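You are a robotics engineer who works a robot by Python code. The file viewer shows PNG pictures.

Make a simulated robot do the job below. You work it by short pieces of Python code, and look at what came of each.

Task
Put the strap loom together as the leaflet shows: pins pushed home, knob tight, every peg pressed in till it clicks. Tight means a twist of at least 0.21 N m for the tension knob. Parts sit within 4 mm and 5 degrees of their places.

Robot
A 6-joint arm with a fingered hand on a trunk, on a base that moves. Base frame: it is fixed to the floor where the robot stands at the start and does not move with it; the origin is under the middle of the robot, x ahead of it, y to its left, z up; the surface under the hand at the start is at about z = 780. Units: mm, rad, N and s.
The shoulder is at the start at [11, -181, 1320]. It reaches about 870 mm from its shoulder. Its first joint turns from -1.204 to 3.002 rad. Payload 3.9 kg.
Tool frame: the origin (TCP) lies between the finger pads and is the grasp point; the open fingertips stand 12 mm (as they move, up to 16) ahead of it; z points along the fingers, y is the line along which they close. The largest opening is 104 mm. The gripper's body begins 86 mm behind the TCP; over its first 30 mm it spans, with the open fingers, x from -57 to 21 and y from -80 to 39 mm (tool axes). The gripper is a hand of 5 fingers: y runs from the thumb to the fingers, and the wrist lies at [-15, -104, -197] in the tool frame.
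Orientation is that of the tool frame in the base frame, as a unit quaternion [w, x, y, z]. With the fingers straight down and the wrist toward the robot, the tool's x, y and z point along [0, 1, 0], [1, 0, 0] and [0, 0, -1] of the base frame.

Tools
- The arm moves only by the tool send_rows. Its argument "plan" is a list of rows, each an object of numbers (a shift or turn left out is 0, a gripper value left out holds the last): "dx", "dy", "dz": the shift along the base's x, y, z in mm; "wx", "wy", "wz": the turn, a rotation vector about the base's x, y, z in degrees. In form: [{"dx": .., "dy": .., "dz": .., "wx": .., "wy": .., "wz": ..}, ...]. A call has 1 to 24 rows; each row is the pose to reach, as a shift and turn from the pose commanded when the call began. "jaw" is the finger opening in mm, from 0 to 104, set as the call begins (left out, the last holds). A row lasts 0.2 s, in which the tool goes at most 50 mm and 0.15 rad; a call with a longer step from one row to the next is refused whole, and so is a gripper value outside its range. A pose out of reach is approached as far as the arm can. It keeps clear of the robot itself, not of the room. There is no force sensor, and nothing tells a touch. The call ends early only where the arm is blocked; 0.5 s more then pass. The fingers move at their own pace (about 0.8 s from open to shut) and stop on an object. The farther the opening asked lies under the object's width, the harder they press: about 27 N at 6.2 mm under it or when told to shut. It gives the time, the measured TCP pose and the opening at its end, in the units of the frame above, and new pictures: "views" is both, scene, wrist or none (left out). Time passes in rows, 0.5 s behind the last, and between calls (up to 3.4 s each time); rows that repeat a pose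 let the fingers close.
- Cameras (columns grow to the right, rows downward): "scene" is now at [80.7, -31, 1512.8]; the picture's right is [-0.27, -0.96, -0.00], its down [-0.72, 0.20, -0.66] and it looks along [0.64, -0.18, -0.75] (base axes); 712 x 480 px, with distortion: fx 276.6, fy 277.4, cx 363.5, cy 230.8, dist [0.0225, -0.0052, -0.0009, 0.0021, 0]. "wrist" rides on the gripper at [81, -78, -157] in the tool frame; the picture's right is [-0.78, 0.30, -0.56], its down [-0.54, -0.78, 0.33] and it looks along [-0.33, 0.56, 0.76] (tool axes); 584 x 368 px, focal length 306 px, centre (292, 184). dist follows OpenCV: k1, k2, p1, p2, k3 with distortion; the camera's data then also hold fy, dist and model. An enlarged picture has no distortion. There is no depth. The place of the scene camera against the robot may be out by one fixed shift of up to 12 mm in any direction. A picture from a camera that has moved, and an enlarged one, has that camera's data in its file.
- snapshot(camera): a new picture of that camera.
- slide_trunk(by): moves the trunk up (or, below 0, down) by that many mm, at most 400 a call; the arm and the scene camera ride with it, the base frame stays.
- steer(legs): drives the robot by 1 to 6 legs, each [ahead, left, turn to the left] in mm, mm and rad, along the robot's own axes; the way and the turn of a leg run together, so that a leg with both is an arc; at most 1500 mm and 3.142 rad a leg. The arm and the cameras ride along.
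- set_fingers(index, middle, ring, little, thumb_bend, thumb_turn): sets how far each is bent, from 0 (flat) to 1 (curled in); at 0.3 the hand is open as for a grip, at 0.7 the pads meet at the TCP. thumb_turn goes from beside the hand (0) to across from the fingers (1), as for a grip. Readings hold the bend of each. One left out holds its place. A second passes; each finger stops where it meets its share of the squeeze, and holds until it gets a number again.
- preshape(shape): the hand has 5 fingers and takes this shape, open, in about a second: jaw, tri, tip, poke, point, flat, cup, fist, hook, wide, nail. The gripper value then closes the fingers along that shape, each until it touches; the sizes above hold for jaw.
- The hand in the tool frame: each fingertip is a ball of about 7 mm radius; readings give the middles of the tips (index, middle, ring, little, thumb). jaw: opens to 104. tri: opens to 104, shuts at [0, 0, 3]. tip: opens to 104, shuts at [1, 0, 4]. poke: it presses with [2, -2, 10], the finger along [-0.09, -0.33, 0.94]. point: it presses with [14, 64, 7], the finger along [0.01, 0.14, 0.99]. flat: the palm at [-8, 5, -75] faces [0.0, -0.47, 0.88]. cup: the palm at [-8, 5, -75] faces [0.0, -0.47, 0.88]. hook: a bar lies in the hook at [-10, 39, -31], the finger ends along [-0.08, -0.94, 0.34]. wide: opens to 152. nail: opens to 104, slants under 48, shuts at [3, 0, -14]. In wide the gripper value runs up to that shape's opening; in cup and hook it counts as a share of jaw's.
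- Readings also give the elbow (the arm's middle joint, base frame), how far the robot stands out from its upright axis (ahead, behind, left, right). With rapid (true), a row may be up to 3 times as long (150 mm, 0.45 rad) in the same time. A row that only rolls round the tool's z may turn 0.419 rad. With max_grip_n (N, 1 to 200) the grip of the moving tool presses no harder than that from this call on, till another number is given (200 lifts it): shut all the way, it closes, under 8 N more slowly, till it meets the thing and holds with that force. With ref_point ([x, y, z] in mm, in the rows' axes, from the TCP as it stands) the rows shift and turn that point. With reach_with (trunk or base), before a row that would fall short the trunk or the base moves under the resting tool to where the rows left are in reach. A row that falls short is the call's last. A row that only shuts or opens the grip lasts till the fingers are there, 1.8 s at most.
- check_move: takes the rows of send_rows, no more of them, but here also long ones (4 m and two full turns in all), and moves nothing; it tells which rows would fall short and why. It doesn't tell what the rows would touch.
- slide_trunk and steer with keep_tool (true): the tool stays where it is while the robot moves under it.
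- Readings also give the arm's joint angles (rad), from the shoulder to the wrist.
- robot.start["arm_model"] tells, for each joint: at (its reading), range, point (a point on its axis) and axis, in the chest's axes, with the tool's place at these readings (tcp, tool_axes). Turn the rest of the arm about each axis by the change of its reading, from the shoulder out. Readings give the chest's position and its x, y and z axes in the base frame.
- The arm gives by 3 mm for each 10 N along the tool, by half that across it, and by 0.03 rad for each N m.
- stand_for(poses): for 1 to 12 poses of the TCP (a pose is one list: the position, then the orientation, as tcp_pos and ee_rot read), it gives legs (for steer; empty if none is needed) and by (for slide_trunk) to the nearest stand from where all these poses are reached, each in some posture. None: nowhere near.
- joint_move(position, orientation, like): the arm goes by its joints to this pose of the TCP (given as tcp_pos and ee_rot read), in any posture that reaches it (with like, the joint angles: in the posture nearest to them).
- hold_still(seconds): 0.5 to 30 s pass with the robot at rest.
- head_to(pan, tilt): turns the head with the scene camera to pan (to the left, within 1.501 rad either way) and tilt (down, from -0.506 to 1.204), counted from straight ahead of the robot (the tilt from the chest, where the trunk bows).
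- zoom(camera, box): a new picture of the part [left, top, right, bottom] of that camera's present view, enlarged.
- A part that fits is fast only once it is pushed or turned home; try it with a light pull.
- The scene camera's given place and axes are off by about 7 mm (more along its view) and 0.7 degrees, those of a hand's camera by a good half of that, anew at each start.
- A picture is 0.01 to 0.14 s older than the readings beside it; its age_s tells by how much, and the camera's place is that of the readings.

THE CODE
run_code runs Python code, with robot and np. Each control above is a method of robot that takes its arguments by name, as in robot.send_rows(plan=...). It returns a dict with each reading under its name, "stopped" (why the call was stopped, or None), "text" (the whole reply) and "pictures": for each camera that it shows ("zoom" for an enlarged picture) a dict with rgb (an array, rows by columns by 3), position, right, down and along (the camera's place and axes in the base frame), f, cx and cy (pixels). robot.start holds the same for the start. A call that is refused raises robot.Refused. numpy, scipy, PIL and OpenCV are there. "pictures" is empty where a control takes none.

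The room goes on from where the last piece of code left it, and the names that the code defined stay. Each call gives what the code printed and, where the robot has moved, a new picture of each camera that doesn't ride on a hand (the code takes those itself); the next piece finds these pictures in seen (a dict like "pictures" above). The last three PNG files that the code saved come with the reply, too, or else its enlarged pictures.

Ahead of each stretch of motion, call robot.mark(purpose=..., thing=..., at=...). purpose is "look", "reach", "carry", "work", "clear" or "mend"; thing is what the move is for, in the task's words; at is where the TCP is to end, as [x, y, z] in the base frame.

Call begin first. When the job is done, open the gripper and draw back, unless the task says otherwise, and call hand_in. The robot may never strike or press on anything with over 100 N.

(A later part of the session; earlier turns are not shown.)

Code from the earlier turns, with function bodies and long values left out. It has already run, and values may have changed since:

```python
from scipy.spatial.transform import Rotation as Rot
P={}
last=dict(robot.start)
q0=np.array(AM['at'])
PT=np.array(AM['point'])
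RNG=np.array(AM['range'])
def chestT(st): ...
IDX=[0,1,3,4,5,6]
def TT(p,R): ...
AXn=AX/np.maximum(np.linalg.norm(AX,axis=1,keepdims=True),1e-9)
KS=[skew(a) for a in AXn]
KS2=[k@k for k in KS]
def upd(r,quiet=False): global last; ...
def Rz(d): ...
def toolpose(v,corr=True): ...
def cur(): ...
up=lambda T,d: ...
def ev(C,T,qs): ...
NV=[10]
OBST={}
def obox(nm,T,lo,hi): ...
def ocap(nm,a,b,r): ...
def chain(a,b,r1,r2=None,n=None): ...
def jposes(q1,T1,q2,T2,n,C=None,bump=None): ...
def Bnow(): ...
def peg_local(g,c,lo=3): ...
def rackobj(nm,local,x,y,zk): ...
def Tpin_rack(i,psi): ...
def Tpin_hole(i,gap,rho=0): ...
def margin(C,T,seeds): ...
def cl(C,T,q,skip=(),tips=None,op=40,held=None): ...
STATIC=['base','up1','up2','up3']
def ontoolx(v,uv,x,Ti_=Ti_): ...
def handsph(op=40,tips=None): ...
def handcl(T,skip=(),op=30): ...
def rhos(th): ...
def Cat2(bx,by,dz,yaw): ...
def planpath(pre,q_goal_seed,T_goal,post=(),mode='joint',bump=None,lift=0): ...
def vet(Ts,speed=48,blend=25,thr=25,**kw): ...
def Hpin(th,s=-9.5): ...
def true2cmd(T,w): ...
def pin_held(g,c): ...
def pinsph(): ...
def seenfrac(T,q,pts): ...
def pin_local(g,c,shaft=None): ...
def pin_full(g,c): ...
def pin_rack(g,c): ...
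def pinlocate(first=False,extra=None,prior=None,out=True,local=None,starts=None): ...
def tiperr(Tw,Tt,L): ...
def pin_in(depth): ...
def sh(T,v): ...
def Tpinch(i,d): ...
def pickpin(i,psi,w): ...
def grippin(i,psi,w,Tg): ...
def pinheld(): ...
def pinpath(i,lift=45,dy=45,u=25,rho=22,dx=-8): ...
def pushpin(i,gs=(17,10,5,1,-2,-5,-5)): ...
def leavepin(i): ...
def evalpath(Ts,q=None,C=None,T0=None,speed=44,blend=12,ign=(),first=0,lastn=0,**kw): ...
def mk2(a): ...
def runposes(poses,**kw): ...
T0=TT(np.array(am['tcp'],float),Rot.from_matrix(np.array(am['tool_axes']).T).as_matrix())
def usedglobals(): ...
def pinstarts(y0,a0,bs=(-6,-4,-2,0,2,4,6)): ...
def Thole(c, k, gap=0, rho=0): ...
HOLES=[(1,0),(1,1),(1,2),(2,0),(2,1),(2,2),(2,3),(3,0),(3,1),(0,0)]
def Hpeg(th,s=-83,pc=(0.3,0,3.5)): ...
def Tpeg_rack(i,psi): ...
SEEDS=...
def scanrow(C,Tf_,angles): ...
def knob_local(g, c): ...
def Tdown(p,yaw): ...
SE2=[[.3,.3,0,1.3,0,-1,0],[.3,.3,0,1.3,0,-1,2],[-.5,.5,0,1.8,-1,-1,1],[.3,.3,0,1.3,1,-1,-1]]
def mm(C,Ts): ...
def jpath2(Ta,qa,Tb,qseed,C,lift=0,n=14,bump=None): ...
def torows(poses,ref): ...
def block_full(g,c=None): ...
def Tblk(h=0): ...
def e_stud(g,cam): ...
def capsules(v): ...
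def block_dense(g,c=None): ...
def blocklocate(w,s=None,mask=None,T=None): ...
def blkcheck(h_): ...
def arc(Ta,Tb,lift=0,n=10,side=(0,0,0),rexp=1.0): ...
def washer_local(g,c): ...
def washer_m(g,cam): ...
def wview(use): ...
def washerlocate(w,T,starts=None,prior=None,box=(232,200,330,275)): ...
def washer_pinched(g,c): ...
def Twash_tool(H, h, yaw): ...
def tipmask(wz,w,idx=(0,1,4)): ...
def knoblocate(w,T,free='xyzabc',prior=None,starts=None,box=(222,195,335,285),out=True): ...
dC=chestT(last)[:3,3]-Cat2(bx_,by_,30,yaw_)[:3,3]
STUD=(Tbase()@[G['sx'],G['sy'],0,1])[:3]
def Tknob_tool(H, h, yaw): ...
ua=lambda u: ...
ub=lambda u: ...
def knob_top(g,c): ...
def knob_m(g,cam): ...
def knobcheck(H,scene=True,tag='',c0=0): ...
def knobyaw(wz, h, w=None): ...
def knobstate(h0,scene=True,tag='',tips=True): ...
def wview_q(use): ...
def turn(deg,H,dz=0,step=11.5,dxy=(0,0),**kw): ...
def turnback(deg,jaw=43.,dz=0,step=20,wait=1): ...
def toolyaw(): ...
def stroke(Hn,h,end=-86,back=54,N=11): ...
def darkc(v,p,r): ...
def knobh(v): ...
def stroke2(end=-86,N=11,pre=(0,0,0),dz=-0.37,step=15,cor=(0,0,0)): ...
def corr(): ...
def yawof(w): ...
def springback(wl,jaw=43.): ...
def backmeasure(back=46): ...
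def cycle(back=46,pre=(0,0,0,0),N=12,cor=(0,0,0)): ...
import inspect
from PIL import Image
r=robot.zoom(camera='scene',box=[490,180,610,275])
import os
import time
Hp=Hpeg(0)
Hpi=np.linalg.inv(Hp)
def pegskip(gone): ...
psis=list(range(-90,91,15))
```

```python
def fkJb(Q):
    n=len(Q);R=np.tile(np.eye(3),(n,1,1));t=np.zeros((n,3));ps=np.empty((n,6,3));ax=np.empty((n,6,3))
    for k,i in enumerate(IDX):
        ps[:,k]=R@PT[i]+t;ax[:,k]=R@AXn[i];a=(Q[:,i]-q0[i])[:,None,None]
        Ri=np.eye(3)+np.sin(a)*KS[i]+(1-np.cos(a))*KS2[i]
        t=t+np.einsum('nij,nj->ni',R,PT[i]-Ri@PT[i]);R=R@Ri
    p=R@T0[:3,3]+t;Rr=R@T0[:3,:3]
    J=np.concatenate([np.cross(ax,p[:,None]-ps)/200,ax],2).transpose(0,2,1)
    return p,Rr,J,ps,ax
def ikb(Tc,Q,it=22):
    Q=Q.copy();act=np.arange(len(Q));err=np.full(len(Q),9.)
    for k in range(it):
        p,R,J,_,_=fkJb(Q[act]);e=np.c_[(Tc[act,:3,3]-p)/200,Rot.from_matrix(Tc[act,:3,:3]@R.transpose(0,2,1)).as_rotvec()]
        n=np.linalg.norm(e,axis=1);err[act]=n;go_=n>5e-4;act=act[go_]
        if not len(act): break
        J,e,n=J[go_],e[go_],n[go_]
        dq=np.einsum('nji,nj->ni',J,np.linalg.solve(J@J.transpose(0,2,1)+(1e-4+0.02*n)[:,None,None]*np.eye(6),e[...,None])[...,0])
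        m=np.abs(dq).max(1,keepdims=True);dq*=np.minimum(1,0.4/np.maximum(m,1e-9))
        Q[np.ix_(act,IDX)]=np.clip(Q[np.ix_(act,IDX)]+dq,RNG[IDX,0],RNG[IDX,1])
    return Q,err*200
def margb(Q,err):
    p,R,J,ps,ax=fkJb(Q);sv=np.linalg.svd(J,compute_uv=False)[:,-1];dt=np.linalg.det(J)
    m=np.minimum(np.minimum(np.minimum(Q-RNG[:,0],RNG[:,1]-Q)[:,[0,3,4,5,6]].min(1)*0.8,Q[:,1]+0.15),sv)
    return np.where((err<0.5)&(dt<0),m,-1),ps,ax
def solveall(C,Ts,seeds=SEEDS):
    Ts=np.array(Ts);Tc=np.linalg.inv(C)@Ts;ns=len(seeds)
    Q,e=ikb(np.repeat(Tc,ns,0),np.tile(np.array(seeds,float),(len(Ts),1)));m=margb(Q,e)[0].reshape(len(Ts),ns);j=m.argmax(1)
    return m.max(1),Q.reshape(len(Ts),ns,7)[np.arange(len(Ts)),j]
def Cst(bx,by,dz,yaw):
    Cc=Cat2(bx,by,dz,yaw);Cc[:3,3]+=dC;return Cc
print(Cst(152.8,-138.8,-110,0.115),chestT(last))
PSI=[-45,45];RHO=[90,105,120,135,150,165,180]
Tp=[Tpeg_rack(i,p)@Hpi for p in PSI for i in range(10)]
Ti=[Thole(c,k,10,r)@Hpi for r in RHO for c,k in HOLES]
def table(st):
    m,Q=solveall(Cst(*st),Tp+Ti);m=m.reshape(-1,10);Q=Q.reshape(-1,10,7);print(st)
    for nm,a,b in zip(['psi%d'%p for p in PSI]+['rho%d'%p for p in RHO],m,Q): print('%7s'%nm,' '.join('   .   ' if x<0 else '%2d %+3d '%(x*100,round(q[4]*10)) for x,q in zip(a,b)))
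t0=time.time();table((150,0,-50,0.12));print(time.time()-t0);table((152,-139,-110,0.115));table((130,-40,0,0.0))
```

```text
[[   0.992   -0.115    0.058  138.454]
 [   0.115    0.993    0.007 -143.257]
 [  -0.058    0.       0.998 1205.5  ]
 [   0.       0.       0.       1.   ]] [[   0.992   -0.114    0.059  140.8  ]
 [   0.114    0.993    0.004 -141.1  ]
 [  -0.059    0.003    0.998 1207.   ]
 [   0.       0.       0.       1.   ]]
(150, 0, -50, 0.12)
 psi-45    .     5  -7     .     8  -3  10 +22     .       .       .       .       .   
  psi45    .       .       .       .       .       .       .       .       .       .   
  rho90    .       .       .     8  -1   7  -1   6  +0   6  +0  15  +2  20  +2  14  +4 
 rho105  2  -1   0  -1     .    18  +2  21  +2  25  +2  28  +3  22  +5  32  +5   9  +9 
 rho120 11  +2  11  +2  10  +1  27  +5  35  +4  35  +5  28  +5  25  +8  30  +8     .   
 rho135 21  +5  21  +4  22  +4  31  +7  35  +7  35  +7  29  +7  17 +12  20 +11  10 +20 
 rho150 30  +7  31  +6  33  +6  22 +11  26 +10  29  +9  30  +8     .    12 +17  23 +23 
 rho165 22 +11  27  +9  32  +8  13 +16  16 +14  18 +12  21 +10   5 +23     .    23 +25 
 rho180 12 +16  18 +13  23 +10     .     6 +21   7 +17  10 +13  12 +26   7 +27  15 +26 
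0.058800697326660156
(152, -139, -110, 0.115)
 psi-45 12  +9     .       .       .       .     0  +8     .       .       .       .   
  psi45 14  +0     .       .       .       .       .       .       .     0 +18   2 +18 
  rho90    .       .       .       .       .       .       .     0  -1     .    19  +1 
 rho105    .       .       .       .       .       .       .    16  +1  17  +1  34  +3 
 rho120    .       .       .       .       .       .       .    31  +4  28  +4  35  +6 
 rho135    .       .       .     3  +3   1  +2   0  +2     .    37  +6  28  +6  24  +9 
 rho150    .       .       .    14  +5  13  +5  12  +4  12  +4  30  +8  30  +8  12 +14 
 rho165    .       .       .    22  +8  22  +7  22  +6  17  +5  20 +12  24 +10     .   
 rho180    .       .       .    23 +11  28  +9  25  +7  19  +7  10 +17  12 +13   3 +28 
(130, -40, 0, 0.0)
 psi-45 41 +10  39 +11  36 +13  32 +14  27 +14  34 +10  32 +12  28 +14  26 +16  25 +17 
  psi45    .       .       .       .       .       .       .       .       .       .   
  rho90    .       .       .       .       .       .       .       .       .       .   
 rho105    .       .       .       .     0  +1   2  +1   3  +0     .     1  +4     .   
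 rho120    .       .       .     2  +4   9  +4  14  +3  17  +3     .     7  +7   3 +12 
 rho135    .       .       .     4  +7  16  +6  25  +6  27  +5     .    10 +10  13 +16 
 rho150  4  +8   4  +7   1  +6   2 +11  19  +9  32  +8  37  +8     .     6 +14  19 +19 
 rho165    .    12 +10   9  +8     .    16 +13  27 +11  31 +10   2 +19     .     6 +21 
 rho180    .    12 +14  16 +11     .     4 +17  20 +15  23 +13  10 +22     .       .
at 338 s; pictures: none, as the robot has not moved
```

```python
import itertools
PS2=[-55,-45,-35]
Tp2=[Tpeg_rack(i,p)@Hpi for p in PS2 for i in (0,4,5,9)]
HS=[(1,0),(1,2),(2,0),(2,3),(3,0),(0,0)];RH2=[90,105,120,135,150,165]
Ti2=[Thole(c,k,g_,r)@Hpi for g_ in(0,40) for r in RH2 for c,k in HS]
res=[];t0=time.time();SE3=[SEEDS[i] for i in(0,3,6,7)]
for st in itertools.product([60,90,120,150,180],[-100,-60,-20,20,60],[-80,-40,0,40,80],[-0.2,0,0.15,0.3,0.45,0.6]):
    m,Q=solveall(Cst(*st),Tp2+Ti2,SE3);mp=m[:12].reshape(3,4)[1];mi=m[12:].reshape(2,6,6).min(0).max(0)
    res.append((min(mp.min(),mi.min()),st,mp,mi))
res.sort(key=lambda r:-r[0]);print(time.time()-t0)
for r in res[:25]: print(round(r[0],2),r[1],r[2].round(2),r[3].round(2))
```

```text
21.582992553710938
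0.15 (150, 20, 40, 0.15) [0.3  0.16 0.18 0.18] [0.15 0.32 0.18 0.34 0.21 0.15]
0.14 (120, -60, 80, 0.3) [0.3  0.22 0.26 0.18] [0.19 0.28 0.22 0.41 0.21 0.14]
0.14 (60, -100, 40, 0.3) [0.38 0.24 0.34 0.16] [0.14 0.23 0.26 0.4  0.25 0.17]
0.14 (180, 20, 80, 0.15) [0.28 0.15 0.2  0.19] [0.15 0.3  0.22 0.35 0.21 0.14]
0.14 (90, -20, 0, 0.15) [0.36 0.2  0.28 0.19] [0.17 0.28 0.14 0.38 0.14 0.17]
0.14 (180, -20, 80, 0.15) [0.31 0.23 0.26 0.21] [0.14 0.24 0.19 0.34 0.21 0.16]
0.13 (120, -60, 80, 0.15) [0.4  0.25 0.36 0.26] [0.13 0.21 0.17 0.37 0.17 0.14]
0.13 (150, -20, 80, 0.15) [0.34 0.21 0.29 0.23] [0.14 0.25 0.2  0.35 0.19 0.13]
0.13 (150, -20, 40, 0.15) [0.33 0.22 0.26 0.17] [0.13 0.25 0.17 0.33 0.23 0.18]
0.13 (120, -20, 0, 0.15) [0.32 0.2  0.2  0.13] [0.17 0.28 0.18 0.34 0.14 0.18]
0.13 (90, -100, 80, 0.3) [0.36 0.25 0.34 0.2 ] [0.13 0.19 0.21 0.38 0.21 0.13]
0.13 (150, -20, 80, 0.3) [0.21 0.19 0.14 0.18] [0.21 0.33 0.23 0.36 0.18 0.13]
0.12 (120, -20, 80, 0.15) [0.37 0.16 0.33 0.22] [0.15 0.26 0.19 0.35 0.16 0.12]
0.12 (120, -20, 80, 0.3) [0.25 0.17 0.18 0.19] [0.22 0.34 0.23 0.42 0.19 0.12]
0.12 (90, -60, 40, 0.3) [0.31 0.2  0.24 0.12] [0.22 0.31 0.28 0.41 0.26 0.18]
0.12 (180, 20, 80, 0) [0.39 0.12 0.34 0.21] [0.13 0.16 0.2  0.27 0.19 0.15]
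0.11 (150, -20, 80, 0) [0.43 0.19 0.39 0.26] [0.12 0.11 0.18 0.28 0.17 0.16]
0.11 (180, -20, 40, 0.15) [0.28 0.2  0.16 0.11] [0.14 0.25 0.17 0.29 0.22 0.19]
0.11 (90, -20, 40, 0.15) [0.4  0.17 0.34 0.22] [0.11 0.27 0.16 0.38 0.16 0.14]
0.11 (90, -100, 80, 0.15) [0.44 0.28 0.41 0.29] [0.11 0.11 0.14 0.33 0.15 0.13]
0.11 (120, -20, 40, 0.15) [0.37 0.21 0.3  0.21] [0.11 0.26 0.16 0.37 0.19 0.15]
0.11 (90, -60, 80, 0.15) [0.41 0.21 0.38 0.26] [0.12 0.17 0.14 0.33 0.13 0.11]
0.1 (90, -20, 40, 0.3) [0.27 0.17 0.15 0.16] [0.25 0.38 0.29 0.4  0.25 0.1 ]
0.1 (60, -60, 40, 0.3) [0.35 0.2  0.29 0.18] [0.22 0.3  0.27 0.42 0.23 0.1 ]
0.1 (120, -100, 80, 0.3) [0.35 0.24 0.32 0.14] [0.1  0.2  0.22 0.39 0.23 0.14]
at 338 s; pictures: none, as the robot has not moved
```

```python
PS3=[-52,-45,-38];RH3=[105,112,120,128,135,142,150,158,165]
Tp3=[Tpeg_rack(i,p)@Hpi for p in PS3 for i in range(10)]
Ti3=[Thole(c,k,g_,r)@Hpi for g_ in(0,40) for r in RH3 for c,k in HOLES]
SE4=[[0.3,0.3,0,1.3,1.2,-1,0],[0.3,0.3,0,1.3,2.2,-1,-1.5],[0.3,0.3,0,1.3,0.5,1,0]]
RES={};t0=time.time()
for st in itertools.product([60,100,140,180],[-140,-100,-60,-20,20,60],[-40,0,40,80],[-0.15,0,0.1,0.2,0.3,0.4,0.5]):
    m,Q=solveall(Cst(*st),Tp3+Ti3,SE3);RES[st]=(m[:30].reshape(3,10),m[30:].reshape(2,9,10).min(0))
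print(time.time()-t0)
def top(pegs,holes,n=5):
    L=sorted(RES,key=lambda s:-min(RES[s][0][1,pegs].min(),RES[s][1].max(0)[holes].min()))[:n];print(pegs,holes)
    for s in L: print('  ',s,RES[s][0][1].round(2),RES[s][1].max(0).round(2))
top(list(range(10)),list(range(10)))
top([0,5,1,6,2,7,3],[0,1,2,3,4,5,6]);top([0,1,2,3,4,5,6],[0,1,2,3,4,5,6]);top([8,4,9],[7,8,9]);top([7,8,9],[7,8,9])
top([0,5,1,6,2],[0,1,2,5,6]);top([7,3,8,4,9],[3,4,7,8,9])
```

```text
33.68966770172119
[0, 1, 2, 3, 4, 5, 6, 7, 8, 9] [0, 1, 2, 3, 4, 5, 6, 7, 8, 9]
   (60, -100, 40, 0.3) [0.38 0.34 0.29 0.27 0.24 0.34 0.27 0.19 0.15 0.16] [0.18 0.21 0.24 0.26 0.34 0.38 0.43 0.21 0.29 0.14]
   (100, -20, 40, 0.2) [0.35 0.31 0.28 0.25 0.19 0.28 0.22 0.19 0.2  0.2 ] [0.17 0.27 0.31 0.17 0.25 0.36 0.39 0.19 0.16 0.14]
   (60, -20, 0, 0.2) [0.36 0.31 0.28 0.23 0.17 0.29 0.23 0.19 0.19 0.19] [0.21 0.29 0.34 0.16 0.27 0.35 0.4  0.16 0.14 0.15]
   (60, -60, 40, 0.3) [0.35 0.3  0.27 0.24 0.2  0.29 0.21 0.16 0.16 0.18] [0.22 0.27 0.3  0.27 0.33 0.4  0.42 0.17 0.25 0.13]
   (100, -60, 40, 0.2) [0.38 0.34 0.31 0.27 0.24 0.33 0.27 0.21 0.18 0.19] [0.13 0.22 0.25 0.2  0.27 0.36 0.41 0.2  0.19 0.16]
[0, 5, 1, 6, 2, 7, 3] [0, 1, 2, 3, 4, 5, 6]
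   (100, 20, 40, 0.2) [ 0.32  0.29  0.25  0.2  -1.    0.24  0.2   0.2   0.2   0.16] [0.19 0.26 0.37 0.19 0.22 0.33 0.38 0.18 0.19 0.13]
   (140, 20, 80, 0.2) [0.29 0.28 0.26 0.21 0.04 0.21 0.19 0.22 0.22 0.17] [0.19 0.23 0.34 0.2  0.22 0.33 0.38 0.18 0.24 0.11]
   (60, -20, 80, 0.3) [ 0.32  0.29  0.25  0.18 -1.    0.27  0.24  0.25  0.23  0.16] [ 0.19  0.27  0.33  0.2   0.27  0.33  0.38  0.12  0.18 -1.  ]
   (60, -60, 0, 0.2) [0.39 0.35 0.3  0.27 0.23 0.32 0.27 0.21 0.18 0.19] [0.18 0.25 0.27 0.19 0.29 0.38 0.41 0.1  0.19 0.15]
   (60, -100, 40, 0.3) [0.38 0.34 0.29 0.27 0.24 0.34 0.27 0.19 0.15 0.16] [0.18 0.21 0.24 0.26 0.34 0.38 0.43 0.21 0.29 0.14]
[0, 1, 2, 3, 4, 5, 6] [0, 1, 2, 3, 4, 5, 6]
   (60, -60, 40, 0.3) [0.35 0.3  0.27 0.24 0.2  0.29 0.21 0.16 0.16 0.18] [0.22 0.27 0.3  0.27 0.33 0.4  0.42 0.17 0.25 0.13]
   (100, -100, 40, 0.3) [ 0.35  0.28  0.22  0.18  0.18  0.31  0.19  0.03  0.04 -1.  ] [0.18 0.21 0.24 0.28 0.34 0.4  0.39 0.29 0.35 0.2 ]
   (100, -60, 80, 0.3) [0.32 0.27 0.25 0.26 0.22 0.27 0.19 0.15 0.17 0.21] [0.18 0.24 0.27 0.22 0.32 0.38 0.42 0.17 0.29 0.12]
   (60, -60, 0, 0.2) [0.39 0.35 0.3  0.27 0.23 0.32 0.27 0.21 0.18 0.19] [0.18 0.25 0.27 0.19 0.29 0.38 0.41 0.1  0.19 0.15]
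   (60, -100, 40, 0.3) [0.38 0.34 0.29 0.27 0.24 0.34 0.27 0.19 0.15 0.16] [0.18 0.21 0.24 0.26 0.34 0.38 0.43 0.21 0.29 0.14]
[8, 4, 9] [7, 8, 9]
   (100, -100, 40, 0.2) [0.4  0.37 0.33 0.3  0.27 0.36 0.32 0.25 0.19 0.18] [0.07 0.16 0.13 0.2  0.28 0.35 0.38 0.19 0.22 0.17]
   (140, -100, 80, 0.2) [0.39 0.34 0.29 0.27 0.27 0.36 0.3  0.22 0.17 0.19] [0.09 0.1  0.12 0.16 0.23 0.32 0.35 0.2  0.21 0.17]
   (140, -140, 80, 0.2) [0.41 0.38 0.33 0.28 0.26 0.38 0.35 0.28 0.21 0.17] [0.09 0.02 0.   0.12 0.19 0.25 0.28 0.18 0.22 0.18]
   (100, -140, 40, 0.2) [0.42 0.39 0.36 0.32 0.29 0.37 0.35 0.3  0.23 0.18] [0.01 0.05 0.01 0.17 0.25 0.28 0.3  0.17 0.24 0.18]
   (180, -20, 80, 0.1) [0.35 0.31 0.3  0.28 0.23 0.3  0.24 0.22 0.24 0.24] [0.11 0.11 0.24 0.19 0.13 0.27 0.35 0.21 0.21 0.16]
[7, 8, 9] [7, 8, 9]
   (100, -100, 40, 0.2) [0.4  0.37 0.33 0.3  0.27 0.36 0.32 0.25 0.19 0.18] [0.07 0.16 0.13 0.2  0.28 0.35 0.38 0.19 0.22 0.17]
   (140, -100, 80, 0.2) [0.39 0.34 0.29 0.27 0.27 0.36 0.3  0.22 0.17 0.19] [0.09 0.1  0.12 0.16 0.23 0.32 0.35 0.2  0.21 0.17]
   (140, -140, 80, 0.2) [0.41 0.38 0.33 0.28 0.26 0.38 0.35 0.28 0.21 0.17] [0.09 0.02 0.   0.12 0.19 0.25 0.28 0.18 0.22 0.18]
   (100, -140, 40, 0.2) [0.42 0.39 0.36 0.32 0.29 0.37 0.35 0.3  0.23 0.18] [0.01 0.05 0.01 0.17 0.25 0.28 0.3  0.17 0.24 0.18]
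   (180, -20, 80, 0.1) [0.35 0.31 0.3  0.28 0.23 0.3  0.24 0.22 0.24 0.24] [0.11 0.11 0.24 0.19 0.13 0.27 0.35 0.21 0.21 0.16]
[0, 5, 1, 6, 2] [0, 1, 2, 5, 6]
   (60, -60, 40, 0.3) [0.35 0.3  0.27 0.24 0.2  0.29 0.21 0.16 0.16 0.18] [0.22 0.27 0.3  0.27 0.33 0.4  0.42 0.17 0.25 0.13]
   (60, -20, 0, 0.2) [0.36 0.31 0.28 0.23 0.17 0.29 0.23 0.19 0.19 0.19] [0.21 0.29 0.34 0.16 0.27 0.35 0.4  0.16 0.14 0.15]
   (60, 20, 0, 0.2) [ 0.33  0.28  0.24  0.18 -1.    0.25  0.21  0.19  0.19  0.15] [0.2  0.29 0.38 0.12 0.23 0.34 0.37 0.14 0.08 0.14]
   (60, 20, 40, 0.2) [ 0.34  0.3   0.24  0.12 -1.    0.31  0.28  0.25  0.21  0.09] [ 0.2   0.21  0.32  0.14  0.14  0.26  0.36  0.14  0.15 -1.  ]
   (100, 20, 40, 0.2) [ 0.32  0.29  0.25  0.2  -1.    0.24  0.2   0.2   0.2   0.16] [0.19 0.26 0.37 0.19 0.22 0.33 0.38 0.18 0.19 0.13]
[7, 3, 8, 4, 9] [3, 4, 7, 8, 9]
   (100, -100, 40, 0.2) [0.4  0.37 0.33 0.3  0.27 0.36 0.32 0.25 0.19 0.18] [0.07 0.16 0.13 0.2  0.28 0.35 0.38 0.19 0.22 0.17]
   (100, -140, 40, 0.2) [0.42 0.39 0.36 0.32 0.29 0.37 0.35 0.3  0.23 0.18] [0.01 0.05 0.01 0.17 0.25 0.28 0.3  0.17 0.24 0.18]
   (140, -100, 80, 0.2) [0.39 0.34 0.29 0.27 0.27 0.36 0.3  0.22 0.17 0.19] [0.09 0.1  0.12 0.16 0.23 0.32 0.35 0.2  0.21 0.17]
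   (100, -60, 40, 0.2) [0.38 0.34 0.31 0.27 0.24 0.33 0.27 0.21 0.18 0.19] [0.13 0.22 0.25 0.2  0.27 0.36 0.41 0.2  0.19 0.16]
   (60, -140, 0, 0.2) [0.43 0.41 0.37 0.33 0.29 0.37 0.34 0.3  0.23 0.18] [0.06 0.06 0.03 0.19 0.26 0.31 0.32 0.15 0.27 0.18]
at 338 s; pictures: none, as the robot has not moved
```

```python
PS3=[-90,-75,-60,-45];RH3=[105,112,120,128,135,142,150,158,165]
Tp3=[Tpeg_rack(i,p)@Hpi for p in PS3 for i in range(10)]
RES={};t0=time.time()
for st in itertools.product([30,50,70,90,110],[-130,-110,-90,-70,-50],[-15,5,25],[0.15,0.2,0.25,0.3,0.35,0.4]):
    m,Q=solveall(Cst(*st),Tp3+Ti3,SE3);mp=m[:40].reshape(4,10);RES[st]=(np.r_[mp[3,:5],mp[:,5:].max(0)],m[40:].reshape(2,9,10).min(0))
L_=sorted(RES,key=lambda s:-min(RES[s][0].min(),RES[s][1].max(0).min()))[:10]
for s in L_: print('  ',s,RES[s][0].round(2),RES[s][1].max(0).round(2))
st=L_[0];m,Q=solveall(Cst(*st),Tp3+Ti3,SE3)
for i in range(10):
    j=3 if i<5 else m[:40].reshape(4,10)[:,i].argmax();print('peg',i,PS3[j],ev(Cst(*st),Tp3[j*10+i],Q[j*10+i]))
for i in range(10):
    j=RES[st][1][:,i].argmax();print(HOLES[i],RH3[j],RES[st][1][:,i].round(2),'\n    ',ev(Cst(*st),Ti3[j*10+i],Q[40+j*10+i]))
```

```text
(90, -50, 25, 0.2) [0.38 0.34 0.3  0.26 0.22 0.36 0.3  0.19 0.17 0.18] [0.16 0.23 0.27 0.19 0.28 0.37 0.41 0.2  0.19 0.16]
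   (50, -90, 5, 0.25) [0.4  0.36 0.31 0.27 0.23 0.37 0.32 0.23 0.15 0.15] [0.18 0.22 0.24 0.25 0.33 0.39 0.42 0.16 0.25 0.16]
   (70, -50, 25, 0.2) [0.4  0.36 0.31 0.27 0.22 0.38 0.34 0.25 0.22 0.21] [0.16 0.24 0.27 0.18 0.25 0.36 0.41 0.16 0.15 0.15]
   (50, -70, 5, 0.25) [0.39 0.34 0.29 0.25 0.22 0.35 0.29 0.18 0.15 0.16] [0.21 0.24 0.28 0.24 0.32 0.4  0.42 0.15 0.23 0.15]
   (50, -90, 25, 0.25) [0.41 0.37 0.32 0.28 0.24 0.41 0.37 0.3  0.22 0.2 ] [0.16 0.22 0.24 0.24 0.3  0.37 0.41 0.17 0.21 0.15]
   (70, -70, 25, 0.25) [0.38 0.34 0.29 0.26 0.22 0.37 0.31 0.2  0.14 0.16] [0.2  0.23 0.27 0.26 0.32 0.39 0.42 0.19 0.24 0.15]
   (70, -90, 25, 0.25) [0.39 0.36 0.31 0.27 0.24 0.38 0.34 0.24 0.14 0.15] [0.15 0.21 0.23 0.25 0.33 0.38 0.42 0.19 0.26 0.16]
   (50, -50, 5, 0.25) [0.37 0.32 0.28 0.24 0.2  0.34 0.26 0.16 0.15 0.17] [0.22 0.27 0.31 0.23 0.31 0.39 0.41 0.18 0.21 0.14]
   (70, -50, 25, 0.25) [0.37 0.32 0.28 0.25 0.21 0.35 0.27 0.16 0.15 0.17] [0.21 0.26 0.3  0.24 0.31 0.38 0.41 0.19 0.22 0.14]
   (70, -50, 5, 0.2) [0.38 0.34 0.29 0.26 0.22 0.34 0.28 0.19 0.17 0.18] [0.19 0.25 0.27 0.19 0.29 0.37 0.41 0.14 0.19 0.17]
peg 0 -45 [-0.09, 0.78, 1.76, 1.09, -1.03, -0.53] e0 sv0.38 elbow [ 187. -450. 1108.] fore [ 481. -371. 1097.] wrist [ 501. -427. 1078.]
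peg 1 -45 [-0.13, 0.92, 1.67, 1.28, -0.94, -0.64] e0 sv0.34 elbow [ 188. -481. 1142.] fore [ 484. -421. 1101.] wrist [ 498. -477. 1078.]
peg 2 -45 [-0.15, 1.02, 1.55, 1.48, -0.9, -0.79] e0 sv0.30 elbow [ 194. -499. 1169.] fore [ 490. -471. 1105.] wrist [ 496. -527. 1078.]
peg 3 -45 [-0.11, 1.07, 1.38, 1.64, -0.94, -0.98] e0 sv0.26 elbow [ 203. -506. 1184.] fore [ 498. -523. 1109.] wrist [ 493. -577. 1078.]
peg 4 -45 [-0.01, 1.07, 1.17, 1.72, -1.04, -1.17] e0 sv0.22 elbow [ 219. -503. 1187.] fore [ 505. -577. 1113.] wrist [ 490. -626. 1078.]
peg 5 -90 [-0.35, 0.59, 2.03, 0.24, -1.02, 0.53] e0 sv0.36 elbow [ 104. -419. 1077.] fore [ 385. -301. 1060.] wrist [ 410. -355. 1078.]
peg 6 -90 [-0.48, 0.84, 1.97, 0.34, -0.83, 0.69] e0 sv0.30 elbow [ 109. -480. 1135.] fore [ 376. -357. 1055.] wrist [ 407. -405. 1078.]
peg 7 -45 [-0.49, 1.27, 1.73, 1.67, -0.57, -0.75] e0 sv0.19 elbow [ 177. -537. 1245.] fore [ 438. -468. 1104.] wrist [ 446. -524. 1078.]
peg 8 -45 [-0.49, 1.33, 1.56, 1.97, -0.62, -1.04] e0 sv0.17 elbow [ 187. -540. 1261.] fore [ 451. -522. 1111.] wrist [ 443. -574. 1078.]
peg 9 -45 [-0.39, 1.29, 1.35, 2.08, -0.77, -1.24] e0 sv0.18 elbow [ 190. -537. 1250.] fore [ 459. -577. 1114.] wrist [ 440. -624. 1078.]
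(1, 0) 135 [ 0.02  0.05  0.08  0.12  0.16  0.15  0.1   0.01 -1.  ] 
     [0.24, 0.03, 1.35, 0.5, -0.51, -2.77] e0 sv0.27 elbow [ 240. -213. 1029.] fore [ 538. -156. 1003.] wrist [ 549. -210.  975.]
(1, 1) 158 [0.   0.03 0.07 0.11 0.15 0.19 0.23 0.23 0.2 ] 
     [0.2, 0.14, 1.52, 0.92, -0.52, -2.68] e0 sv0.23 elbow [ 233. -250. 1028.] fore [ 533. -196. 1042.] wrist [ 547. -238.  999.]
(1, 2) 158 [-0.02  0.02  0.06  0.11  0.15  0.19  0.23  0.27  0.26] 
     [0.2, 0.14, 1.67, 0.74, -0.62, -2.47] e0 sv0.30 elbow [ 234. -250. 1028.] fore [ 526. -190. 1087.] wrist [ 547. -238. 1054.]
(2, 0) 105 [ 0.19  0.19  0.18  0.16  0.13  0.08 -1.   -1.   -1.  ] 
     [0.21, 0.12, 1.34, 0.08, -0.6, -2.76] e0 sv0.31 elbow [ 237. -246. 1029.] fore [ 535. -197.  993.] wrist [ 546. -258.  996.]
(2, 1) 135 [0.21 0.23 0.26 0.28 0.28 0.27 0.22 0.17 0.08] 
     [0.15, 0.3, 1.57, 0.67, -0.63, -2.65] e0 sv0.31 elbow [ 229. -305. 1036.] fore [ 528. -253. 1052.] wrist [ 543. -309. 1030.]
(2, 2) 128 [0.22 0.27 0.32 0.37 0.36 0.32 0.27 0.23 0.18] 
     [0.17, 0.3, 1.71, 0.48, -0.81, -2.55] e0 sv0.39 elbow [ 235. -303. 1038.] fore [ 526. -240. 1102.] wrist [ 544. -298. 1092.]
(2, 3) 128 [0.23 0.3  0.37 0.41 0.39 0.36 0.32 0.27 0.22] 
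     [0.21, 0.34, 1.83, 0.46, -0.95, -2.46] e0 sv0.42 elbow [ 248. -313. 1045.] fore [ 523. -240. 1152.] wrist [ 544. -298. 1147.]
(3, 0) 165 [ 0.09  0.07  0.04 -1.   -1.   -1.    0.02  0.15  0.2 ] 
     [0.28, 0.61, 0.93, 2.23, -0.74, 2.72] e0 sv0.20 elbow [ 272. -390. 1092.] fore [ 553. -453.  992.] wrist [ 538. -447.  932.]
(3, 1) 120 [ 0.18  0.19  0.19  0.18  0.14  0.08 -1.   -1.    0.01] 
     [0.11, 0.51, 1.53, 0.72, -0.63, -2.76] e0 sv0.30 elbow [ 226. -370. 1061.] fore [ 528. -330. 1056.] wrist [ 540. -389. 1043.]
(0, 0) 135 [-1.   -1.   -1.    0.14  0.16  0.15 -1.   -1.   -1.  ] 
     [0.26, 0.69, 0.9, 1.9, -0.64, 2.6] e0 sv0.16 elbow [ 267. -412. 1105.] fore [ 541. -494. 1002.] wrist [ 521. -513.  946.]
at 338 s; pictures: none, as the robot has not moved
```

```python
def rhotab(st,holes,rhos=range(0,181,15),gap=10):
    C=Cst(*st);print(st,'rho',list(rhos))
    for c,k in holes:
        m,Q=solveall(C,[Thole(c,k,gap,r)@Hpi for r in rhos]);print((c,k),' '.join('     .     ' if x<0 else '%2d %+3d %+3d,'%(x*100,round(q[4]*10),round(q[6]*10)) for x,q in zip(m,Q)))
def psitab(st,pegs,ps=range(-105,61,15)):
    C=Cst(*st);print(st,'psi',list(ps))
    for i in pegs:
        m,Q=solveall(C,[Tpeg_rack(i,p)@Hpi for p in ps]);print(i,' '.join('     .     ' if x<0 else '%2d %+3d %+3d,'%(x*100,round(q[4]*10),round(q[6]*10)) for x,q in zip(m,Q)))
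for st in[(65,-80,20,0.25),(90,-110,25,0.27)]:
    rhotab(st,HOLES);psitab(st,range(10))
```

```text
(65, -80, 20, 0.25) rho [0, 15, 30, 45, 60, 75, 90, 105, 120, 135, 150, 165, 180]
(1, 0)      .           .       1 -18 -21,  0 -15 -22,  0 -13 -23,  0 -10 -24,  2  -7 -25,  5  -3 -25, 10  +0 -26, 16  +4 -27, 16  +8 -28,      .      14 +21 +28,
(1, 1)  3 -20 -25,  0 -18 -25,      .           .           .           .           .       3  -3 -26,  9  +0 -26, 16  +3 -26, 22  +6 -26, 19 +10 -27,  2 +16 -30,
(1, 2)  0 -19 -27,      .           .           .           .           .           .       2  -2 -27,  9  +0 -26, 15  +3 -25, 22  +5 -24, 25  +8 -24, 16 +12 -25,
(2, 0)      .      17 -18 -23, 15 -16 -23, 15 -13 -24, 15 -10 -25, 17  -7 -26, 20  -3 -26, 25  +0 -27, 25  +3 -27, 20  +7 -27,  7 +12 -29,      .      19 +24 +27,
(2, 1) 17 -19 -26, 15 -17 -26, 13 -14 -26, 12 -11 -27, 13  -8 -27, 16  -5 -27, 21  -3 -27, 26  +0 -27, 31  +3 -26, 31  +6 -26, 23  +9 -26, 15 +14 -28,      .     
(2, 2) 15 -17 -28, 13 -15 -28, 11 -13 -29,  9 -10 -29,  8  -7 -29, 10  -5 -29, 17  -2 -28, 26  +0 -27, 36  +3 -25, 37  +5 -24, 28  +8 -24, 19 +11 -25, 11 +17 -27,
(2, 3)      .           .           .           .           .       3  -4 -30, 13  -2 -28, 26  +0 -27, 40  +3 -25, 40  +5 -24, 33  +7 -22, 24 +10 -22, 14 +13 -23,
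(3, 0) 16 -20 -22, 22 -17 -23, 22 -15 -23, 20 -11 -25, 21  -8 -26, 24  -4 -27, 19  +0 -28, 17  +3 -28, 13  +7 -28,  1 +12 -30,      .      19 +22 +28, 17 +25 +27,
(3, 1) 27 -18 -25, 26 -15 -26, 26 -12 -27, 20  -9 -27, 16  -6 -28, 15  -3 -28, 19  +0 -28, 24  +3 -27, 27  +6 -27, 23 +10 -27,  9 +15 -29,      .      11 +25 +29,
(0, 0)      .      15 -19 -19, 17 -16 -20, 14 -12 -22, 13  -7 -24, 18  -2 -27, 11  +2 -29,      .           .      15 +18 +27, 15 +22 +25,      .           .     
(65, -80, 20, 0.25) psi [-105, -90, -75, -60, -45, -30, -15, 0, 15, 30, 45, 60]
0 45  +0  +6, 42  +2  +4, 41  +5  +2, 39  +8  -1, 38 +10  -5, 38 +12  -8, 37 +13 -11, 33 +13 -14, 17 +12 -16,  4 +11 -19,      .           .     
1 41  +2  +7, 39  +4  +5, 38  +6  +2, 35  +9  -2, 34 +12  -6, 33 +14  -9, 32 +14 -12, 30 +14 -15, 16 +13 -17,  4 +11 -20,      .           .     
2 37  +3  +8, 34  +5  +6, 30  +8  +2, 28 +11  -3, 29 +14  -7, 29 +15 -11, 28 +15 -13, 25 +14 -16, 15 +12 -19,  4 +10 -22,  0  +8 -25,  0  +5 -28,
3 31  +4  +9, 26  +6  +6, 22 +10  +1, 24 +14  -4, 26 +16  -9, 25 +16 -12, 22 +15 -15, 17 +14 -18,  8 +11 -21,      .           .           .     
4 24  +5  +9, 19  +8  +5, 18 +13  -1, 23 +16  -7, 23 +17 -11, 20 +17 -14, 13 +15 -17,      .           .           .           .           .     
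5 40  +0  +7, 37  +2  +5, 35  +4  +3, 34  +7  +0, 32 +10  -3, 33 +13  -7, 34 +14 -10, 35 +14 -13, 24 +14 -15,  7 +13 -17,      .           .     
6 35  +1  +9, 31  +3  +7, 29  +5  +4, 26  +9  +1, 27 +12  -4, 28 +15  -8, 29 +16 -11, 31 +15 -14, 25 +14 -16,  8 +13 -18,      .           .     
7 27  +2 +10, 21  +4  +9, 16  +6  +6, 14 +11  +1, 19 +16  -6, 23 +17 -10, 26 +17 -13, 27 +16 -15, 24 +15 -17,  8 +13 -20,      .           .     
8 15  +2 +13,  6  +3 +12,  3  +4 +10,  2  +9  +5, 14 +19  -9, 21 +19 -12, 23 +18 -14, 24 +17 -17, 21 +15 -19,  6 +13 -21,      .           .     
9      .           .       1  -1 +15,  5 +24 -10, 15 +21 -12, 20 +20 -14, 20 +18 -16, 18 +16 -18, 14 +14 -21,  5 +11 -24,  0  +8 -27,      .     
(90, -110, 25, 0.27) rho [0, 15, 30, 45, 60, 75, 90, 105, 120, 135, 150, 165, 180]
(1, 0)      .           .           .           .           .           .           .           .       3  -1 -25,  9  +3 -26, 16  +7 -27,  1 +13 -30, 12 +21 +28,
(1, 1)      .           .           .           .           .           .           .           .       2  -1 -26,  8  +2 -25, 15  +5 -25, 20  +9 -26,  8 +15 -29,
(1, 2)      .           .           .           .           .           .           .           .       0  -1 -26,  7  +2 -25, 14  +4 -24, 20  +7 -24, 17 +11 -25,
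(2, 0) 13 -20 -23, 12 -18 -23, 10 -16 -23, 10 -14 -24, 10 -11 -24, 11  -8 -25, 14  -4 -26, 20  -1 -26, 26  +2 -26, 26  +6 -26, 17 +10 -28,      .      17 +24 +27,
(2, 1) 12 -19 -26, 10 -17 -26,  8 -14 -26,  7 -12 -27,  7  -9 -27,  9  -6 -27, 14  -4 -27, 20  -1 -26, 28  +2 -26, 33  +4 -25, 24  +8 -25, 15 +12 -27,      .     
(2, 2) 11 -18 -28,  8 -16 -28,  5 -13 -28,  4 -11 -29,  5  -8 -29,  8  -6 -28, 14  -3 -28, 21  -1 -27, 30  +2 -25, 38  +4 -24, 31  +6 -23, 21 +10 -23, 10 +15 -26,
(2, 3)      .           .           .           .           .       4  -5 -30, 13  -3 -28, 22  -1 -27, 32  +2 -25, 41  +4 -23, 36  +6 -22, 26  +8 -21, 16 +11 -22,
(3, 0) 22 -19 -23, 25 -17 -23, 25 -14 -24, 23 -11 -25, 23  -8 -26, 25  -5 -26, 26  -1 -27, 26  +2 -27, 24  +5 -27, 15 +10 -28,      .      17 +22 +28, 22 +26 +26,
(3, 1) 30 -17 -26, 29 -15 -26, 26 -12 -27, 21  -9 -27, 18  -6 -28, 19  -4 -28, 24  -1 -27, 31  +2 -26, 33  +5 -25, 24  +8 -26, 15 +13 -27,      .      16 +26 +28,
(0, 0) 15 -20 -20, 21 -17 -21, 20 -15 -22, 18 -11 -23, 17  -8 -24, 19  -3 -25, 23  +1 -27, 17  +5 -28,  1 +10 -30,  7 +17 +29, 19 +23 +26, 17 +25 +25,      .     
(90, -110, 25, 0.27) psi [-105, -90, -75, -60, -45, -30, -15, 0, 15, 30, 45, 60]
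0 44  -1  +7, 41  +1  +5, 39  +4  +2, 38  +7  +0, 37  +9  -4, 37 +12  -7, 38 +13 -10, 38 +13 -13, 21 +13 -15,  6 +12 -18,      .           .     
1 40  +1  +8, 38  +3  +6, 36  +5  +3, 35  +8  +0, 33 +11  -4, 33 +13  -8, 33 +14 -11, 33 +14 -14, 23 +13 -16,  7 +12 -19,      .           .     
2 35  +2  +9, 32  +4  +7, 28  +6  +4, 25 +10  +0, 27 +14  -5, 28 +15  -9, 29 +16 -12, 29 +15 -15, 22 +14 -17,  7 +12 -20,      .           .     
3 28  +3 +10, 22  +4  +8, 17  +8  +4, 17 +13  -2, 22 +16  -8, 25 +17 -11, 25 +17 -14, 25 +16 -16, 20 +14 -19,  6 +12 -21,      .           .     
4 18  +3 +12, 11  +5 +10,  9  +9  +4, 13 +17  -5, 20 +19 -10, 22 +18 -13, 22 +17 -15, 19 +15 -18, 14 +13 -21,  6 +10 -24,      .           .     
5 36  -1  +7, 34  +1  +5, 33  +3  +3, 33  +6  +1, 31  +9  -2, 31 +12  -6, 32 +13  -9, 34 +14 -12, 30 +14 -14, 12 +13 -16,      .           .     
6 34  +0  +9, 31  +2  +7, 28  +4  +5, 25  +7  +2, 24 +11  -2, 25 +14  -7, 27 +15 -10, 30 +16 -13, 32 +15 -15, 15 +14 -17,      .           .     
7 26  +1 +11, 19  +2 +10, 12  +3  +8,  8  +6  +5,  8 +14  -3, 16 +17  -9, 22 +18 -12, 26 +17 -14, 29 +16 -16, 17 +15 -18,  1 +13 -21,      .     
8 11  +1 +15,      .           .           .       5  +2  +9, 12 +21 -12, 20 +19 -14, 23 +18 -16, 25 +17 -18, 16 +15 -20,  1 +13 -22,      .     
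9      .           .           .           .       5  +2  +9, 13 +23 -15, 19 +20 -16, 21 +18 -17, 22 +17 -19, 12 +15 -21,  0 +13 -24,      .
at 338 s; pictures: none, as the robot has not moved
```

```python
ST=(70,-85,20,0.25);Cn=Cst(*ST)
def pegsph():
    a=chain((0,0,-15),(0,0,-8),12.5);b=chain((0,0,-5),(0,0,78),10);c=chain((0,0,86),(0,0,96),6);return np.concatenate([a,b,c])
PEGS=pegsph()
ORDER=[(0,-45,(1,0),146),(5,-45,(1,1),150),(1,-45,(1,2),152),(6,-45,(2,0),116),(2,-45,(2,1),136),(7,-42,(2,2),136),(3,-45,(2,3),136),(8,-40,(3,0),95),(4,-45,(3,1),135),(9,-25,(0,0),76)]
OB0=dict(OBST)
def placed(h):
    T=Thole(*h);z=T[:3,2];p=T[:3,3];ocap(f'pp{h}',p-z*10,p-z*90,10);obox(f'pc{h}',T,[-11,-11,-101],[11,11,-92.5])
SQ=[0.1,0.5,0,1.6,0.9,-0.8,-1.5]
for i,psi,h,rho in ORDER:
    Tg=Tpeg_rack(i,psi)@Hpi;Ti_=Thole(*h,0,rho)@Hpi;Ta=Thole(*h,35,rho)@Hpi
    m,Q=solveall(Cn,[Tg,up(Tg,30),Ta,Ti_],[[0,0.8,0,1.6,1.2,-1,-0.6],[0.2,0.3,0,1.5,0.5,-0.6,-2.6]])
    OBST.pop(f'peg{i}');OBST.pop(f'cap{i}')
    path=[p[0] for p in jposes(Q[1],up(Tg,30),Q[2],Ta,14,C=Cn)]
    r=evalpath([up(Tg,30)]+path+[Ti_],q=Q[0],C=Cn,T0=Tg,op=20,held=PEGS,first=2,lastn=3)
    print(i,h,m.round(2),'hand',handcl(Tg,(),38),handcl(Ti_,(),36),{k:v for k,v in r.items() if k!='qend'})
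    if i==0:
        for T in path: print(T[:3,3].round(0),T[:3,2].round(2))
    placed(h)
OBST.clear();OBST.update(OB0)
```

```text
0 (1, 0) [0.38 0.35 0.18 0.19] hand (8, 'cap1') (58, 'foot') {'n': 19, 'err': np.float64(0.0), 'sv': np.float64(0.22), 'dq': np.float64(0.15), 'cl': -1, 'who': (('hand', 'cap5'), (-1, 9)), 'q1min': np.float64(0.05)}
[ 579. -337.  903.] [ 0.11 -0.03 -0.99]
[ 593. -330.  895.] [ 0.22 -0.05 -0.97]
[ 607. -323.  888.] [ 0.32 -0.07 -0.94]
[ 621. -315.  883.] [ 0.43 -0.09 -0.9 ]
[ 634. -305.  878.] [ 0.53 -0.11 -0.84]
[ 647. -294.  874.] [ 0.62 -0.13 -0.77]
[ 659. -282.  872.] [ 0.71 -0.14 -0.69]
[ 670. -269.  870.] [ 0.78 -0.15 -0.6 ]
[ 680. -254.  871.] [ 0.85 -0.15 -0.51]
[ 689. -238.  872.] [ 0.9  -0.14 -0.41]
[ 697. -219.  875.] [ 0.94 -0.13 -0.31]
[ 704. -200.  879.] [ 0.97 -0.11 -0.2 ]
[ 710. -178.  884.] [ 0.99 -0.09 -0.1 ]
[ 714. -155.  891.] [ 1.   -0.05  0.  ]
5 (1, 1) [0.33 0.26 0.19 0.22] hand (8, 'cap6') (15, 'pc(1, 0)') {'n': 18, 'err': np.float64(0.0), 'sv': np.float64(0.28), 'dq': np.float64(0.16), 'cl': 9, 'who': (('held', 'rack'), (9, 1)), 'q1min': np.float64(0.06)}
1 (1, 2) [0.35 0.3  0.2  0.22] hand (8, 'cap2') (17, 'pc(1, 1)') {'n': 18, 'err': np.float64(0.0), 'sv': np.float64(0.31), 'dq': np.float64(0.13), 'cl': 8, 'who': (('held', 'rack'), (8, 0)), 'q1min': np.float64(0.06)}
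6 (2, 0) [0.27 0.14 0.29 0.25] hand (8, 'cap7') (40, 'pc(1, 0)') {'n': 21, 'err': np.float64(0.0), 'sv': np.float64(0.15), 'dq': np.float64(0.14), 'cl': -10, 'who': (('hand', 'cap2'), (-10, 3)), 'q1min': np.float64(0.14)}
2 (2, 1) [0.3  0.24 0.33 0.31] hand (8, 'cap3') (6, 'pc(2, 0)') {'n': 19, 'err': np.float64(0.0), 'sv': np.float64(0.26), 'dq': np.float64(0.12), 'cl': 4, 'who': (('held', 'rack'), (4, 0)), 'q1min': np.float64(0.26)}
7 (2, 2) [0.19 0.03 0.38 0.37] hand (6, 'cap8') (6, 'pc(2, 1)') {'n': 20, 'err': np.float64(0.1), 'sv': np.float64(0.03), 'dq': np.float64(0.62), 'cl': 9, 'who': (('held', 'rack'), (9, 2)), 'q1min': np.float64(0.3)}
3 (2, 3) [0.26 0.21 0.41 0.41] hand (7, 'cap4') (6, 'pc(2, 2)') {'n': 20, 'err': np.float64(0.0), 'sv': np.float64(0.22), 'dq': np.float64(0.09), 'cl': 1, 'who': (('held', 'pc(2, 2)'), (1, 14)), 'q1min': np.float64(0.34)}
8 (3, 0) [0.15 0.03 0.24 0.19] hand (5, 'cap9') (44, 'pc(2, 0)') {'n': 23, 'err': np.float64(0.0), 'sv': np.float64(0.04), 'dq': np.float64(0.46), 'cl': -21, 'who': (('held', 'peg4'), (-21, 8)), 'q1min': np.float64(0.29)}
4 (3, 1) [0.23 0.19 0.23 0.23] hand (11, 'cap9') (5, 'pc(3, 0)') {'n': 19, 'err': np.float64(0.0), 'sv': np.float64(0.2), 'dq': np.float64(0.11), 'cl': -1, 'who': (('held', 'rack'), (-1, 0)), 'q1min': np.float64(0.55)}
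9 (0, 0) [0.2  0.16 0.21 0.19] hand (63, 'rack2') (25, 'foot') {'n': 23, 'err': np.float64(0.0), 'sv': np.float64(0.16), 'dq': np.float64(0.13), 'cl': -24, 'who': (('held', 'table'), (-24, 6)), 'q1min': np.float64(0.4)}
at 338 s; pictures: none, as the robot has not moved
```

```python
RHS={(1,0):[120,130,140,150],(1,1):[135,145,155,165],(1,2):[135,145,155,165],(2,0):[90,105,120,135],(2,1):[134,140,148,155],(2,2):[134,140,148,155],(2,3):[134,140,148,155],(3,0):[60,75,90,105],(3,1):[134,140,45,35],(0,0):[45,60,75,90]}
Tp4=[up(Tpeg_rack(i,-42 if i<9 else -20)@Hpi,d) for d in(0,28) for i in range(10)]
Ti4=[Thole(*h,g_,RHS[h][j])@Hpi for g_ in(0,40) for j in range(4) for h in HOLES]
SE5=[[0,0.8,0,1.6,1.2,-1,-0.6],[0.2,0.3,0,1.5,0.5,-0.6,-2.6],[0.2,0.3,0,1.5,-1,-0.6,-2.6]]
RES={};t0=time.time()
for st in itertools.product([0,20,40,60,80,100],[-130,-110,-90,-70,-50,-30,-10],[-10,10,30],[0.1,0.15,0.2,0.25,0.3,0.35]):
    m,Q=solveall(Cst(*st),Tp4+Ti4,SE5);RES[st]=(m[:20].reshape(2,10).min(0),m[20:].reshape(2,4,10).min(0))
L_=sorted(RES,key=lambda s:-min(RES[s][0].min(),RES[s][1].max(0).min()))[:12]
for s in L_: print('  ',s,RES[s][0].round(2),RES[s][1].max(0).round(2),[RHS[h][j] for h,j in zip(HOLES,RES[s][1].argmax(0))])
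```

```text
(20, -90, 10, 0.25) [0.41 0.36 0.31 0.27 0.22 0.34 0.29 0.23 0.2  0.2 ] [0.17 0.23 0.24 0.24 0.27 0.37 0.41 0.21 0.23 0.16] [140, 155, 165, 105, 134, 134, 134, 75, 35, 75]
   (40, -90, -10, 0.2) [0.4  0.35 0.31 0.27 0.24 0.32 0.27 0.2  0.16 0.22] [0.15 0.2  0.19 0.2  0.3  0.38 0.41 0.2  0.2  0.15] [150, 165, 165, 120, 140, 140, 140, 60, 134, 60]
   (20, -110, -10, 0.25) [0.4  0.35 0.31 0.27 0.23 0.33 0.27 0.2  0.14 0.21] [0.16 0.21 0.2  0.24 0.33 0.37 0.41 0.21 0.23 0.17] [150, 165, 165, 120, 134, 140, 140, 60, 134, 75]
   (40, -70, -10, 0.2) [0.38 0.34 0.29 0.26 0.22 0.3  0.24 0.19 0.16 0.2 ] [0.15 0.22 0.25 0.19 0.29 0.37 0.42 0.19 0.17 0.14] [140, 165, 165, 105, 140, 134, 134, 60, 134, 60]
   (0, -130, 10, 0.3) [0.43 0.38 0.33 0.28 0.24 0.37 0.32 0.25 0.2  0.22] [0.14 0.19 0.22 0.26 0.3  0.37 0.39 0.23 0.24 0.14] [140, 155, 165, 120, 134, 134, 140, 90, 45, 75]
   (20, -90, -10, 0.25) [0.38 0.34 0.29 0.25 0.22 0.31 0.25 0.18 0.14 0.2 ] [0.17 0.22 0.26 0.24 0.31 0.39 0.43 0.21 0.2  0.14] [150, 155, 165, 105, 134, 134, 134, 60, 134, 60]
   (0, -130, 30, 0.35) [0.42 0.36 0.31 0.26 0.23 0.36 0.3  0.23 0.17 0.2 ] [0.15 0.2  0.24 0.23 0.27 0.34 0.4  0.22 0.23 0.14] [140, 145, 155, 120, 134, 134, 134, 90, 45, 90]
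   (60, -70, -10, 0.15) [0.39 0.35 0.31 0.28 0.24 0.31 0.26 0.21 0.18 0.22] [0.14 0.2  0.18 0.15 0.27 0.37 0.4  0.14 0.16 0.16] [150, 165, 165, 120, 140, 140, 140, 60, 134, 60]
   (0, -110, 10, 0.3) [0.41 0.36 0.31 0.26 0.22 0.35 0.29 0.23 0.19 0.2 ] [0.18 0.21 0.24 0.25 0.3  0.36 0.41 0.2  0.23 0.14] [140, 155, 155, 105, 134, 134, 134, 75, 45, 75]
   (80, -50, 30, 0.2) [0.36 0.32 0.28 0.25 0.21 0.28 0.21 0.15 0.14 0.2 ] [0.14 0.24 0.26 0.2  0.25 0.36 0.39 0.19 0.23 0.14] [130, 155, 155, 90, 134, 134, 134, 75, 35, 75]
   (0, -110, -10, 0.25) [0.42 0.37 0.33 0.28 0.23 0.36 0.31 0.26 0.22 0.22] [0.13 0.19 0.21 0.21 0.29 0.37 0.41 0.2  0.19 0.16] [140, 165, 165, 120, 134, 134, 140, 75, 35, 75]
   (60, -50, -10, 0.15) [0.38 0.34 0.3  0.26 0.22 0.3  0.24 0.2  0.18 0.2 ] [0.14 0.23 0.24 0.14 0.26 0.37 0.41 0.13 0.13 0.14] [140, 165, 165, 120, 140, 140, 134, 60, 134, 60]
at 338 s; pictures: none, as the robot has not moved
```

```python
ST=(20,-95,5,0.25);Cn=Cst(*ST)
print(toolpose(f'W{NV[0]}')[:3,3] if f'W{NV[0]}' in P else None, Cn[:3,3])
robot.mark(purpose='clear',thing='tension knob',at=[825,-490,1007])
r=upd(robot.slide_trunk(by=115));print(r['text'][:300]);print(last['chest position'],last['chest axes'],last['trunk travel left (down, up)'])
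```

```text
[ 825.686 -489.096  891.699] [  -9.44  -104.845 1322.7  ]
t 340.5 tcp [824.7, -490.2, 1006.0] rot [0.005, 0.876, 0.483, 0.012] open 50.4 q [0.754, 0.276, 0.0, 1.145, -0.12, -1.323, 0.548] stopped None
time: 340.5
tcp_pos: [824.7, -490.2, 1006.0]
ee_rot: [0.005, 0.876, 0.483, 0.012]
opening: 50.4
shape: tri
bend: [0.51, 0.51, 0.95, 0.96, 0.5, 1.0]
fingertips: [[8.4, 31.6, 4.0], [-9.2, 32.4, 4.5], [-24.7, -7.5, -54.9], [-36.2, -8.3, -62.0], [-0.4, -33.0, 3.0]]
joint angles: [0.754, 0.276, 0.0, 1.14
[125.8, -144.6, 1323.3] [[0.9934, 0.1144, -0.0049], [-0.1144, 0.9934, 0.003], [0.0053, -0.0024, 1.0]] [-427.0, 31.0]
at 340 s; pictures: scene
```

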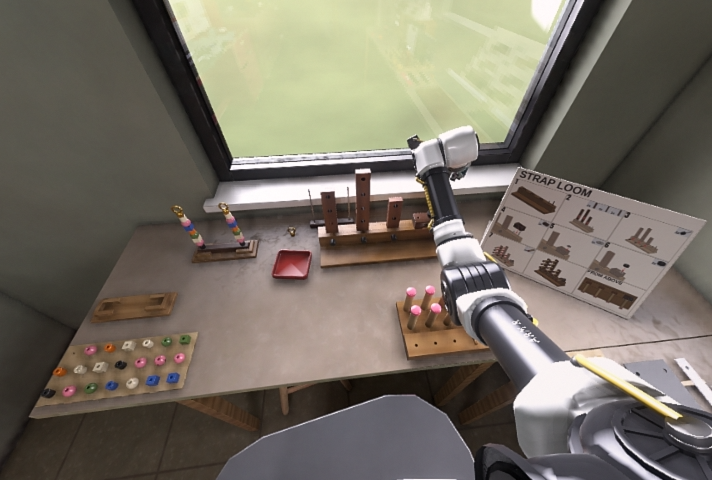

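```python
w=wview(STATIC+['blockP']);WK=w
Bc=Bnow();Bn=TT([20,-95,0],Rz(np.degrees(0.25)))
Tab=up(Tpeg_rack(0,-45)@Hpi,70);Tr=Bc@np.linalg.inv(Bn)@Tab;print(Tr)
Ts=arc(cur(),Tr,lift=15,n=8);ok,cl_=vet(Ts,op=42)
D_=np.linalg.inv(Bc)@Bn;print(D_[:3,3],np.arctan2(D_[1,0],D_[0,0]))
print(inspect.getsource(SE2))
```

```text
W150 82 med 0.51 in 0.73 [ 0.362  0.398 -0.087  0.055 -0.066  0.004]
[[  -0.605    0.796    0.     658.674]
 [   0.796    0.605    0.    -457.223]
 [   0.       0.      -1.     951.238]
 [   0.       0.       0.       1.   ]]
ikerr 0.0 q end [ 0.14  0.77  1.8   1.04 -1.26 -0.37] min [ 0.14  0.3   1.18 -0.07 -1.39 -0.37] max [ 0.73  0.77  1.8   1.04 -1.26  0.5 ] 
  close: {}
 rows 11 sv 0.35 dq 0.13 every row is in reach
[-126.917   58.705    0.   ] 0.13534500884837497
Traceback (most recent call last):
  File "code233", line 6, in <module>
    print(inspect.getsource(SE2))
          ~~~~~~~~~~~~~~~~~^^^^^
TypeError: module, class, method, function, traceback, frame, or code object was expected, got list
at 340 s; pictures: scene, 3181_zoom.png, 3182_zoom.png, 3183_zoom.png
```

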